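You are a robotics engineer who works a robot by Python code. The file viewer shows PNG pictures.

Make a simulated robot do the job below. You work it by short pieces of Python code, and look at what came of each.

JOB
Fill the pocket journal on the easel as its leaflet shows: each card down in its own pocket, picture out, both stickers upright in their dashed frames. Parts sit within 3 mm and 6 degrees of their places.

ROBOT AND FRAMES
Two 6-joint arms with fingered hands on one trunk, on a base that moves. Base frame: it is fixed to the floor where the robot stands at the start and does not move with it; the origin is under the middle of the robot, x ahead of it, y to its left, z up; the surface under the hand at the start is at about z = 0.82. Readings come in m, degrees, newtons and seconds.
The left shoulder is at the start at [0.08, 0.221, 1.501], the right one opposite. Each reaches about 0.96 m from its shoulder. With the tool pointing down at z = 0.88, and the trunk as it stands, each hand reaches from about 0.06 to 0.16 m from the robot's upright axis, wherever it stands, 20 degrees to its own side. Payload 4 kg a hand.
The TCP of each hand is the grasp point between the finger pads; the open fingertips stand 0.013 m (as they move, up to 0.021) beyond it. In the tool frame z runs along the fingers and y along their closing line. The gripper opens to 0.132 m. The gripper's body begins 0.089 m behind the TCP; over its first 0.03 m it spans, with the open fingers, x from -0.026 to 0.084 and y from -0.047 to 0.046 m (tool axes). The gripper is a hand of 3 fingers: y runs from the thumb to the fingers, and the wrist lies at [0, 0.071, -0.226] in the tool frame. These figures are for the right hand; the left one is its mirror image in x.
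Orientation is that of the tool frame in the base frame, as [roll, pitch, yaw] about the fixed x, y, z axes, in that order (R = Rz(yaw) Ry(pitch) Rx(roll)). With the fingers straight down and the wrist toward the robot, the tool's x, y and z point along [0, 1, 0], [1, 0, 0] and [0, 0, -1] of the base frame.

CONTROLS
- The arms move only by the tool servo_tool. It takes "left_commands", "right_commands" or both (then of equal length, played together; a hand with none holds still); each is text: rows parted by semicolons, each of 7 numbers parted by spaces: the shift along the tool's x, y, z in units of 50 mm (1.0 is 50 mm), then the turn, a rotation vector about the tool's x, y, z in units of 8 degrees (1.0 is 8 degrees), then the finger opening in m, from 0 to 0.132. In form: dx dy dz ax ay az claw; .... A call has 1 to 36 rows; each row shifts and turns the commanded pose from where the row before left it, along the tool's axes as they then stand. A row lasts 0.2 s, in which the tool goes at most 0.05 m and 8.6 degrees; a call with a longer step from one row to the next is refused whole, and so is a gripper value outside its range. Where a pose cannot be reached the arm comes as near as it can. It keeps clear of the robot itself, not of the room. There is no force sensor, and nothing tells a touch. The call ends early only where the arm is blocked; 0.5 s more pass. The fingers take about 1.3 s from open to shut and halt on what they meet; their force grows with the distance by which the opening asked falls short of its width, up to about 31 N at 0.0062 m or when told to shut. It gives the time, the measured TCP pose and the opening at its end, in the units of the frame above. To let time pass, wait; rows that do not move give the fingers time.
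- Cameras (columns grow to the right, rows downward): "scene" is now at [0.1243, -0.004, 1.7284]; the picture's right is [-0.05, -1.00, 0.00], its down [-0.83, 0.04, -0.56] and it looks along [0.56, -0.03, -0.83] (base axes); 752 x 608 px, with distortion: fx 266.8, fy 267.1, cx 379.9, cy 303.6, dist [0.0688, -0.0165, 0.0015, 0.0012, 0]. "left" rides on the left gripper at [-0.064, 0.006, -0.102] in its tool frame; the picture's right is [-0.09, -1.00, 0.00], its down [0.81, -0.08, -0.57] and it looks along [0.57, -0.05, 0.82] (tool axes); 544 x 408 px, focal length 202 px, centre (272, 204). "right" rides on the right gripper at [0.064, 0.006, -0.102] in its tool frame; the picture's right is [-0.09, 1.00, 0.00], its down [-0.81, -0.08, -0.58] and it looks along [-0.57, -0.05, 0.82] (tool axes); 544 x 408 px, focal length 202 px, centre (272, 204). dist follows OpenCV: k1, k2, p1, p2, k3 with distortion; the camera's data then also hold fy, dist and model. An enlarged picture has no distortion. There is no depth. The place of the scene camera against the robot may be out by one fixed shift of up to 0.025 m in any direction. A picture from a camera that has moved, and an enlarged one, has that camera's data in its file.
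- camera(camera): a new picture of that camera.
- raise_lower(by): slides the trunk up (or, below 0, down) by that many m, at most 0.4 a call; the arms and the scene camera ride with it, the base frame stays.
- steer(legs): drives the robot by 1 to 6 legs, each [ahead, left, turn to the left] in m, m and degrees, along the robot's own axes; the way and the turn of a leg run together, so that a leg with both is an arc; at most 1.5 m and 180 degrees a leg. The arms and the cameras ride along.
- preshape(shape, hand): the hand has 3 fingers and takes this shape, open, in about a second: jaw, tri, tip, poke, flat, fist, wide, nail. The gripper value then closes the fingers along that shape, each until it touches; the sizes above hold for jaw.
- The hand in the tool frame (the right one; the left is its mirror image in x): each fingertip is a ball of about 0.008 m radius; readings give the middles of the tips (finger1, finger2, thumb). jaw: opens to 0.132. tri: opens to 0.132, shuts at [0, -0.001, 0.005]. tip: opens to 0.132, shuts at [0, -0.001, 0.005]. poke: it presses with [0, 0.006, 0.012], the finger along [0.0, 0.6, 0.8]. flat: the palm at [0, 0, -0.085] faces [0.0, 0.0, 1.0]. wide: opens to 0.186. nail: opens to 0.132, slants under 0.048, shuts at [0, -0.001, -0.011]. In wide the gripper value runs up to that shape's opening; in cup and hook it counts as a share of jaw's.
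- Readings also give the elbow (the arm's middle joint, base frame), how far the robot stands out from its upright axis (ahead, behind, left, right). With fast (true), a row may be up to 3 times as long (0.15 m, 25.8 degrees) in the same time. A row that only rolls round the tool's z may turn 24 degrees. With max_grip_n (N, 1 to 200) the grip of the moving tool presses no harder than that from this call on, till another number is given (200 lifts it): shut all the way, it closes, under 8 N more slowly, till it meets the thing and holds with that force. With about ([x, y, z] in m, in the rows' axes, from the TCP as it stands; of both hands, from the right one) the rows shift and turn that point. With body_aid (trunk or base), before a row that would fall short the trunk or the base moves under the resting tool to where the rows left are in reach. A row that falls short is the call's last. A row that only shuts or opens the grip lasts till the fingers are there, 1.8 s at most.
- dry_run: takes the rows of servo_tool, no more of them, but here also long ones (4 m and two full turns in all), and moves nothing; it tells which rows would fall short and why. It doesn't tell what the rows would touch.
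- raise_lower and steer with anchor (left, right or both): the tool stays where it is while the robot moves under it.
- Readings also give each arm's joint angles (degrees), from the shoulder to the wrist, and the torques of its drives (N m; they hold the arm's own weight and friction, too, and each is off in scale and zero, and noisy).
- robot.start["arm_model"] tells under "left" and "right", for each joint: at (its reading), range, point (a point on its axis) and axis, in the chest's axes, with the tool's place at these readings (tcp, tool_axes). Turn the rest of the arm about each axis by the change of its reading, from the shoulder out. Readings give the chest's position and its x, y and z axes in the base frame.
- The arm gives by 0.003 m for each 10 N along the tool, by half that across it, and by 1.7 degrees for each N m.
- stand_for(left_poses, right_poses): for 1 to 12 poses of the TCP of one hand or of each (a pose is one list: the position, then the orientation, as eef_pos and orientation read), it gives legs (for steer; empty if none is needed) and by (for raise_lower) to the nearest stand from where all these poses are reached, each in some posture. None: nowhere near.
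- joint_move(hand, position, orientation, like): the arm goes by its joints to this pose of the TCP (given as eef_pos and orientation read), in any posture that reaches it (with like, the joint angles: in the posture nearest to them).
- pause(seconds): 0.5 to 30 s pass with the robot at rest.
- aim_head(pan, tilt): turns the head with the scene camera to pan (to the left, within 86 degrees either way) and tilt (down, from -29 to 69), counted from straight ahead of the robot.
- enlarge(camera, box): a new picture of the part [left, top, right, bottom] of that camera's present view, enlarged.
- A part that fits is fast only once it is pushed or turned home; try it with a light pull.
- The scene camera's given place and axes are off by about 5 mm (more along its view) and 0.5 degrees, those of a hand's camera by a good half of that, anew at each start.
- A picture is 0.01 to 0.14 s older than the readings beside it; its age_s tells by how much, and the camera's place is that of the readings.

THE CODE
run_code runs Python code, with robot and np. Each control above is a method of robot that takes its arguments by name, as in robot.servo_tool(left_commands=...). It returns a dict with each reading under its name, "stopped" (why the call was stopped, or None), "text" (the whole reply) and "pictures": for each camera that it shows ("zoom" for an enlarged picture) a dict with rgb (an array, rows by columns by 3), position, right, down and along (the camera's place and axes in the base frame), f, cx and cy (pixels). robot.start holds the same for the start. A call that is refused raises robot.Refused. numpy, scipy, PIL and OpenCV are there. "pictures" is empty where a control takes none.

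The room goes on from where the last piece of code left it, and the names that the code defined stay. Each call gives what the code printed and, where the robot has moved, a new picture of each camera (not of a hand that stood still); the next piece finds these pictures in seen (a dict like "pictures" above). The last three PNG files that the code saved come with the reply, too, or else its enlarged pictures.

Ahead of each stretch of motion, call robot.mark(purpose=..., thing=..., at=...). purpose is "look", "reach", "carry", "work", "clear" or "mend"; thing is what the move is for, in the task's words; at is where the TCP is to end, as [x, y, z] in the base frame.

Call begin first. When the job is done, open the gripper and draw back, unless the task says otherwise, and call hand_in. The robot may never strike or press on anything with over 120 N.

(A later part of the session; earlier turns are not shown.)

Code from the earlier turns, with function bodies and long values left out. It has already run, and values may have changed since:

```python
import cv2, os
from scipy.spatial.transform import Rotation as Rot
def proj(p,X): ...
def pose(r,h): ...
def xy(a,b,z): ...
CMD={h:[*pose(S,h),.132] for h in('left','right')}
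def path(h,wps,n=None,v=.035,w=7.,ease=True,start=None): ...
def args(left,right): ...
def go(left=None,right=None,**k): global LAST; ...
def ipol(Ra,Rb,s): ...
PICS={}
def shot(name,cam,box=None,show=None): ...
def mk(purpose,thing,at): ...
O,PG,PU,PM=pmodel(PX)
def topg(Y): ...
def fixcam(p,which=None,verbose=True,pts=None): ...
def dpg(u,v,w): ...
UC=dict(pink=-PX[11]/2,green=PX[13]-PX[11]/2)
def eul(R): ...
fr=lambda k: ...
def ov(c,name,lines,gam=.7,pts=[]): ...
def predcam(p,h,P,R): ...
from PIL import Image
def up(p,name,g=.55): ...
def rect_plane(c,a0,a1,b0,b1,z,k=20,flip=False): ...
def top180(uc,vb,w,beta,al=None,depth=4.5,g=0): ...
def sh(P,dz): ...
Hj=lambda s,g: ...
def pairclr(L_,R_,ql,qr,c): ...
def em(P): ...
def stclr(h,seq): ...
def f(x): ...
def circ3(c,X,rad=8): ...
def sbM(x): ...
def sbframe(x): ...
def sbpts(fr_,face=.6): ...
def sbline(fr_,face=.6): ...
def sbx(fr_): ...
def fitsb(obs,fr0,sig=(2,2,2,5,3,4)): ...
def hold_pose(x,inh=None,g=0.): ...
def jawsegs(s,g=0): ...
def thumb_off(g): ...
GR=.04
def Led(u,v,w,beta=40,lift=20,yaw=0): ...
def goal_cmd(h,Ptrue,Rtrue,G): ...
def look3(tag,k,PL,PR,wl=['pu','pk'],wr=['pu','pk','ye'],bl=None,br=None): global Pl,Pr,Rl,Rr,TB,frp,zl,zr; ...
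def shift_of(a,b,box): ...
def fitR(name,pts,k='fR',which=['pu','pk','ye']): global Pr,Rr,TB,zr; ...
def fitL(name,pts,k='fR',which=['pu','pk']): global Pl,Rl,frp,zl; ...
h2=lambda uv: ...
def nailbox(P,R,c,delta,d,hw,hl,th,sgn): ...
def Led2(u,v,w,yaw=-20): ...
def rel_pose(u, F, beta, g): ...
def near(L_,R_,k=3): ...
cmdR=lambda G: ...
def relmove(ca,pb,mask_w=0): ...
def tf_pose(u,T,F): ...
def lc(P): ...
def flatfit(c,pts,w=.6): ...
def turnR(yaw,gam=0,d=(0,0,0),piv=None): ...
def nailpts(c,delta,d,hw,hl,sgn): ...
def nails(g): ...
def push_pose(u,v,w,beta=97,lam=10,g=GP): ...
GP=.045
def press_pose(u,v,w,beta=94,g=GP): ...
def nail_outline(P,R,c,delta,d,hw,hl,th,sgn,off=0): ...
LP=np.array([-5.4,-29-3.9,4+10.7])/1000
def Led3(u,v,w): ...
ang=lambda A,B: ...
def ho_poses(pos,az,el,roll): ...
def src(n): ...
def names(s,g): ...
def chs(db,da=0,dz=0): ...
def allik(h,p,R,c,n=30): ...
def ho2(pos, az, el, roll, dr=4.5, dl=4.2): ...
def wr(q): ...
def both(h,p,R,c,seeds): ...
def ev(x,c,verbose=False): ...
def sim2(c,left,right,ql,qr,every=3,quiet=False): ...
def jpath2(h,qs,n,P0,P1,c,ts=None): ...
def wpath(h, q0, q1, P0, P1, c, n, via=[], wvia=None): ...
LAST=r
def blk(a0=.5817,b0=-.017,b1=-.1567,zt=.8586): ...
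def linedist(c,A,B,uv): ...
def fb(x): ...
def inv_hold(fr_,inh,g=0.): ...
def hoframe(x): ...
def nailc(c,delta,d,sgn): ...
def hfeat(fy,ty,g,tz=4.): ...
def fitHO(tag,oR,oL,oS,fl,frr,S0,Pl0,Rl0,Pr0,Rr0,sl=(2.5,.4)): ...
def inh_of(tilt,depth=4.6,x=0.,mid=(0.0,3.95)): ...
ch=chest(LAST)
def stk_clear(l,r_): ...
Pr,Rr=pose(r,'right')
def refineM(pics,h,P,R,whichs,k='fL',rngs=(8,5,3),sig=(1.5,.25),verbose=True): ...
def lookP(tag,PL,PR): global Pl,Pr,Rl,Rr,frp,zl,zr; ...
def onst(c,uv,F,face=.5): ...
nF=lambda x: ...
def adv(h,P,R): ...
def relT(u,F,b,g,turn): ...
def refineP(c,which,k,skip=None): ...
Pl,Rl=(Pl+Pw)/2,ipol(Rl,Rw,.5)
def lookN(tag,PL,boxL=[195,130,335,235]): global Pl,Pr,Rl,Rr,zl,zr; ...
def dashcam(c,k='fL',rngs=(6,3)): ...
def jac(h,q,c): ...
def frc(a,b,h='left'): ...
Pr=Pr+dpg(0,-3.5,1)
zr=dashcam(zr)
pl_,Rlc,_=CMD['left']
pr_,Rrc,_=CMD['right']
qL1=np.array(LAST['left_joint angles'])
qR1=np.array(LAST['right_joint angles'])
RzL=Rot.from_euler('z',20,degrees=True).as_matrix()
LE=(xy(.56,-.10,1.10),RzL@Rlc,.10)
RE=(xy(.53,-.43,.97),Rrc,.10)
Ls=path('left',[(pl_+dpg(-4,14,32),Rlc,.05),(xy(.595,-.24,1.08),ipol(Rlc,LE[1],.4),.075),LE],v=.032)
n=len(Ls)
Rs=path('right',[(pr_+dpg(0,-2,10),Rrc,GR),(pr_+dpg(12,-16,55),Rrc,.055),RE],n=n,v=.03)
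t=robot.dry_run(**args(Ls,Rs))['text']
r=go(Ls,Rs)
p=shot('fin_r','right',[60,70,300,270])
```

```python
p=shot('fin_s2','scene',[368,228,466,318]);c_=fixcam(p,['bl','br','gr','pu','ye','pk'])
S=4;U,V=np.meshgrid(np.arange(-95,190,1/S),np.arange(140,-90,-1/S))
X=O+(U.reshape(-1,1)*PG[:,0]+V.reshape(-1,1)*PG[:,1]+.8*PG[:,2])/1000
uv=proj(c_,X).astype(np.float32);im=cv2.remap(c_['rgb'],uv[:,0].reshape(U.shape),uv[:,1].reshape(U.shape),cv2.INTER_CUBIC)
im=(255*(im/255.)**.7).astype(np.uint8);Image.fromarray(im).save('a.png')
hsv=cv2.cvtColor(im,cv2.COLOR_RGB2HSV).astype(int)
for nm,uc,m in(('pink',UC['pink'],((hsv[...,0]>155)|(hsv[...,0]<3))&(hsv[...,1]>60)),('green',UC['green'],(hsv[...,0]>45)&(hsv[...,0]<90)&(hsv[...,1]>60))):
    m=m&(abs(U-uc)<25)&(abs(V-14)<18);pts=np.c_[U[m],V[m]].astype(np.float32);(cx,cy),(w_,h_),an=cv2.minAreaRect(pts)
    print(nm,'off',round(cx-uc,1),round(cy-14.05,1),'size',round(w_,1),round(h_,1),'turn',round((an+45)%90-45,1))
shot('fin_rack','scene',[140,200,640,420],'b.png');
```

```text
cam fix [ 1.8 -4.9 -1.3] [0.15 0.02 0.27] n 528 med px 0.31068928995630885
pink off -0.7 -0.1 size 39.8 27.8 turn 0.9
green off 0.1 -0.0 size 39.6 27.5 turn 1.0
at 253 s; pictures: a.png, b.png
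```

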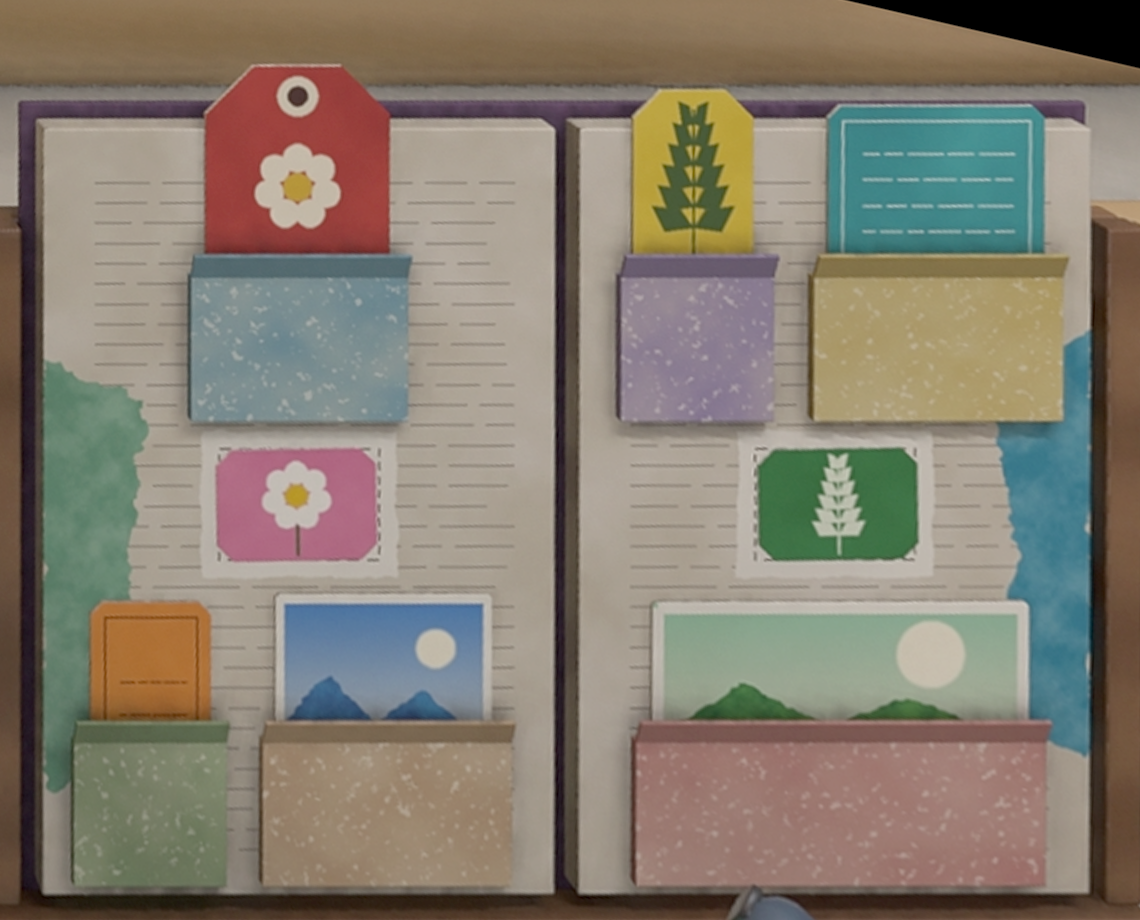

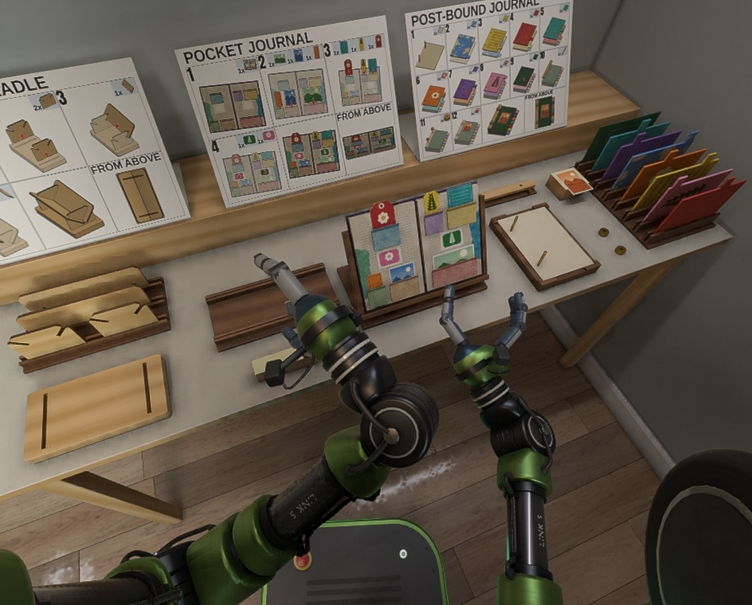

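Request:
hand_in()

```text
Handed in.
```

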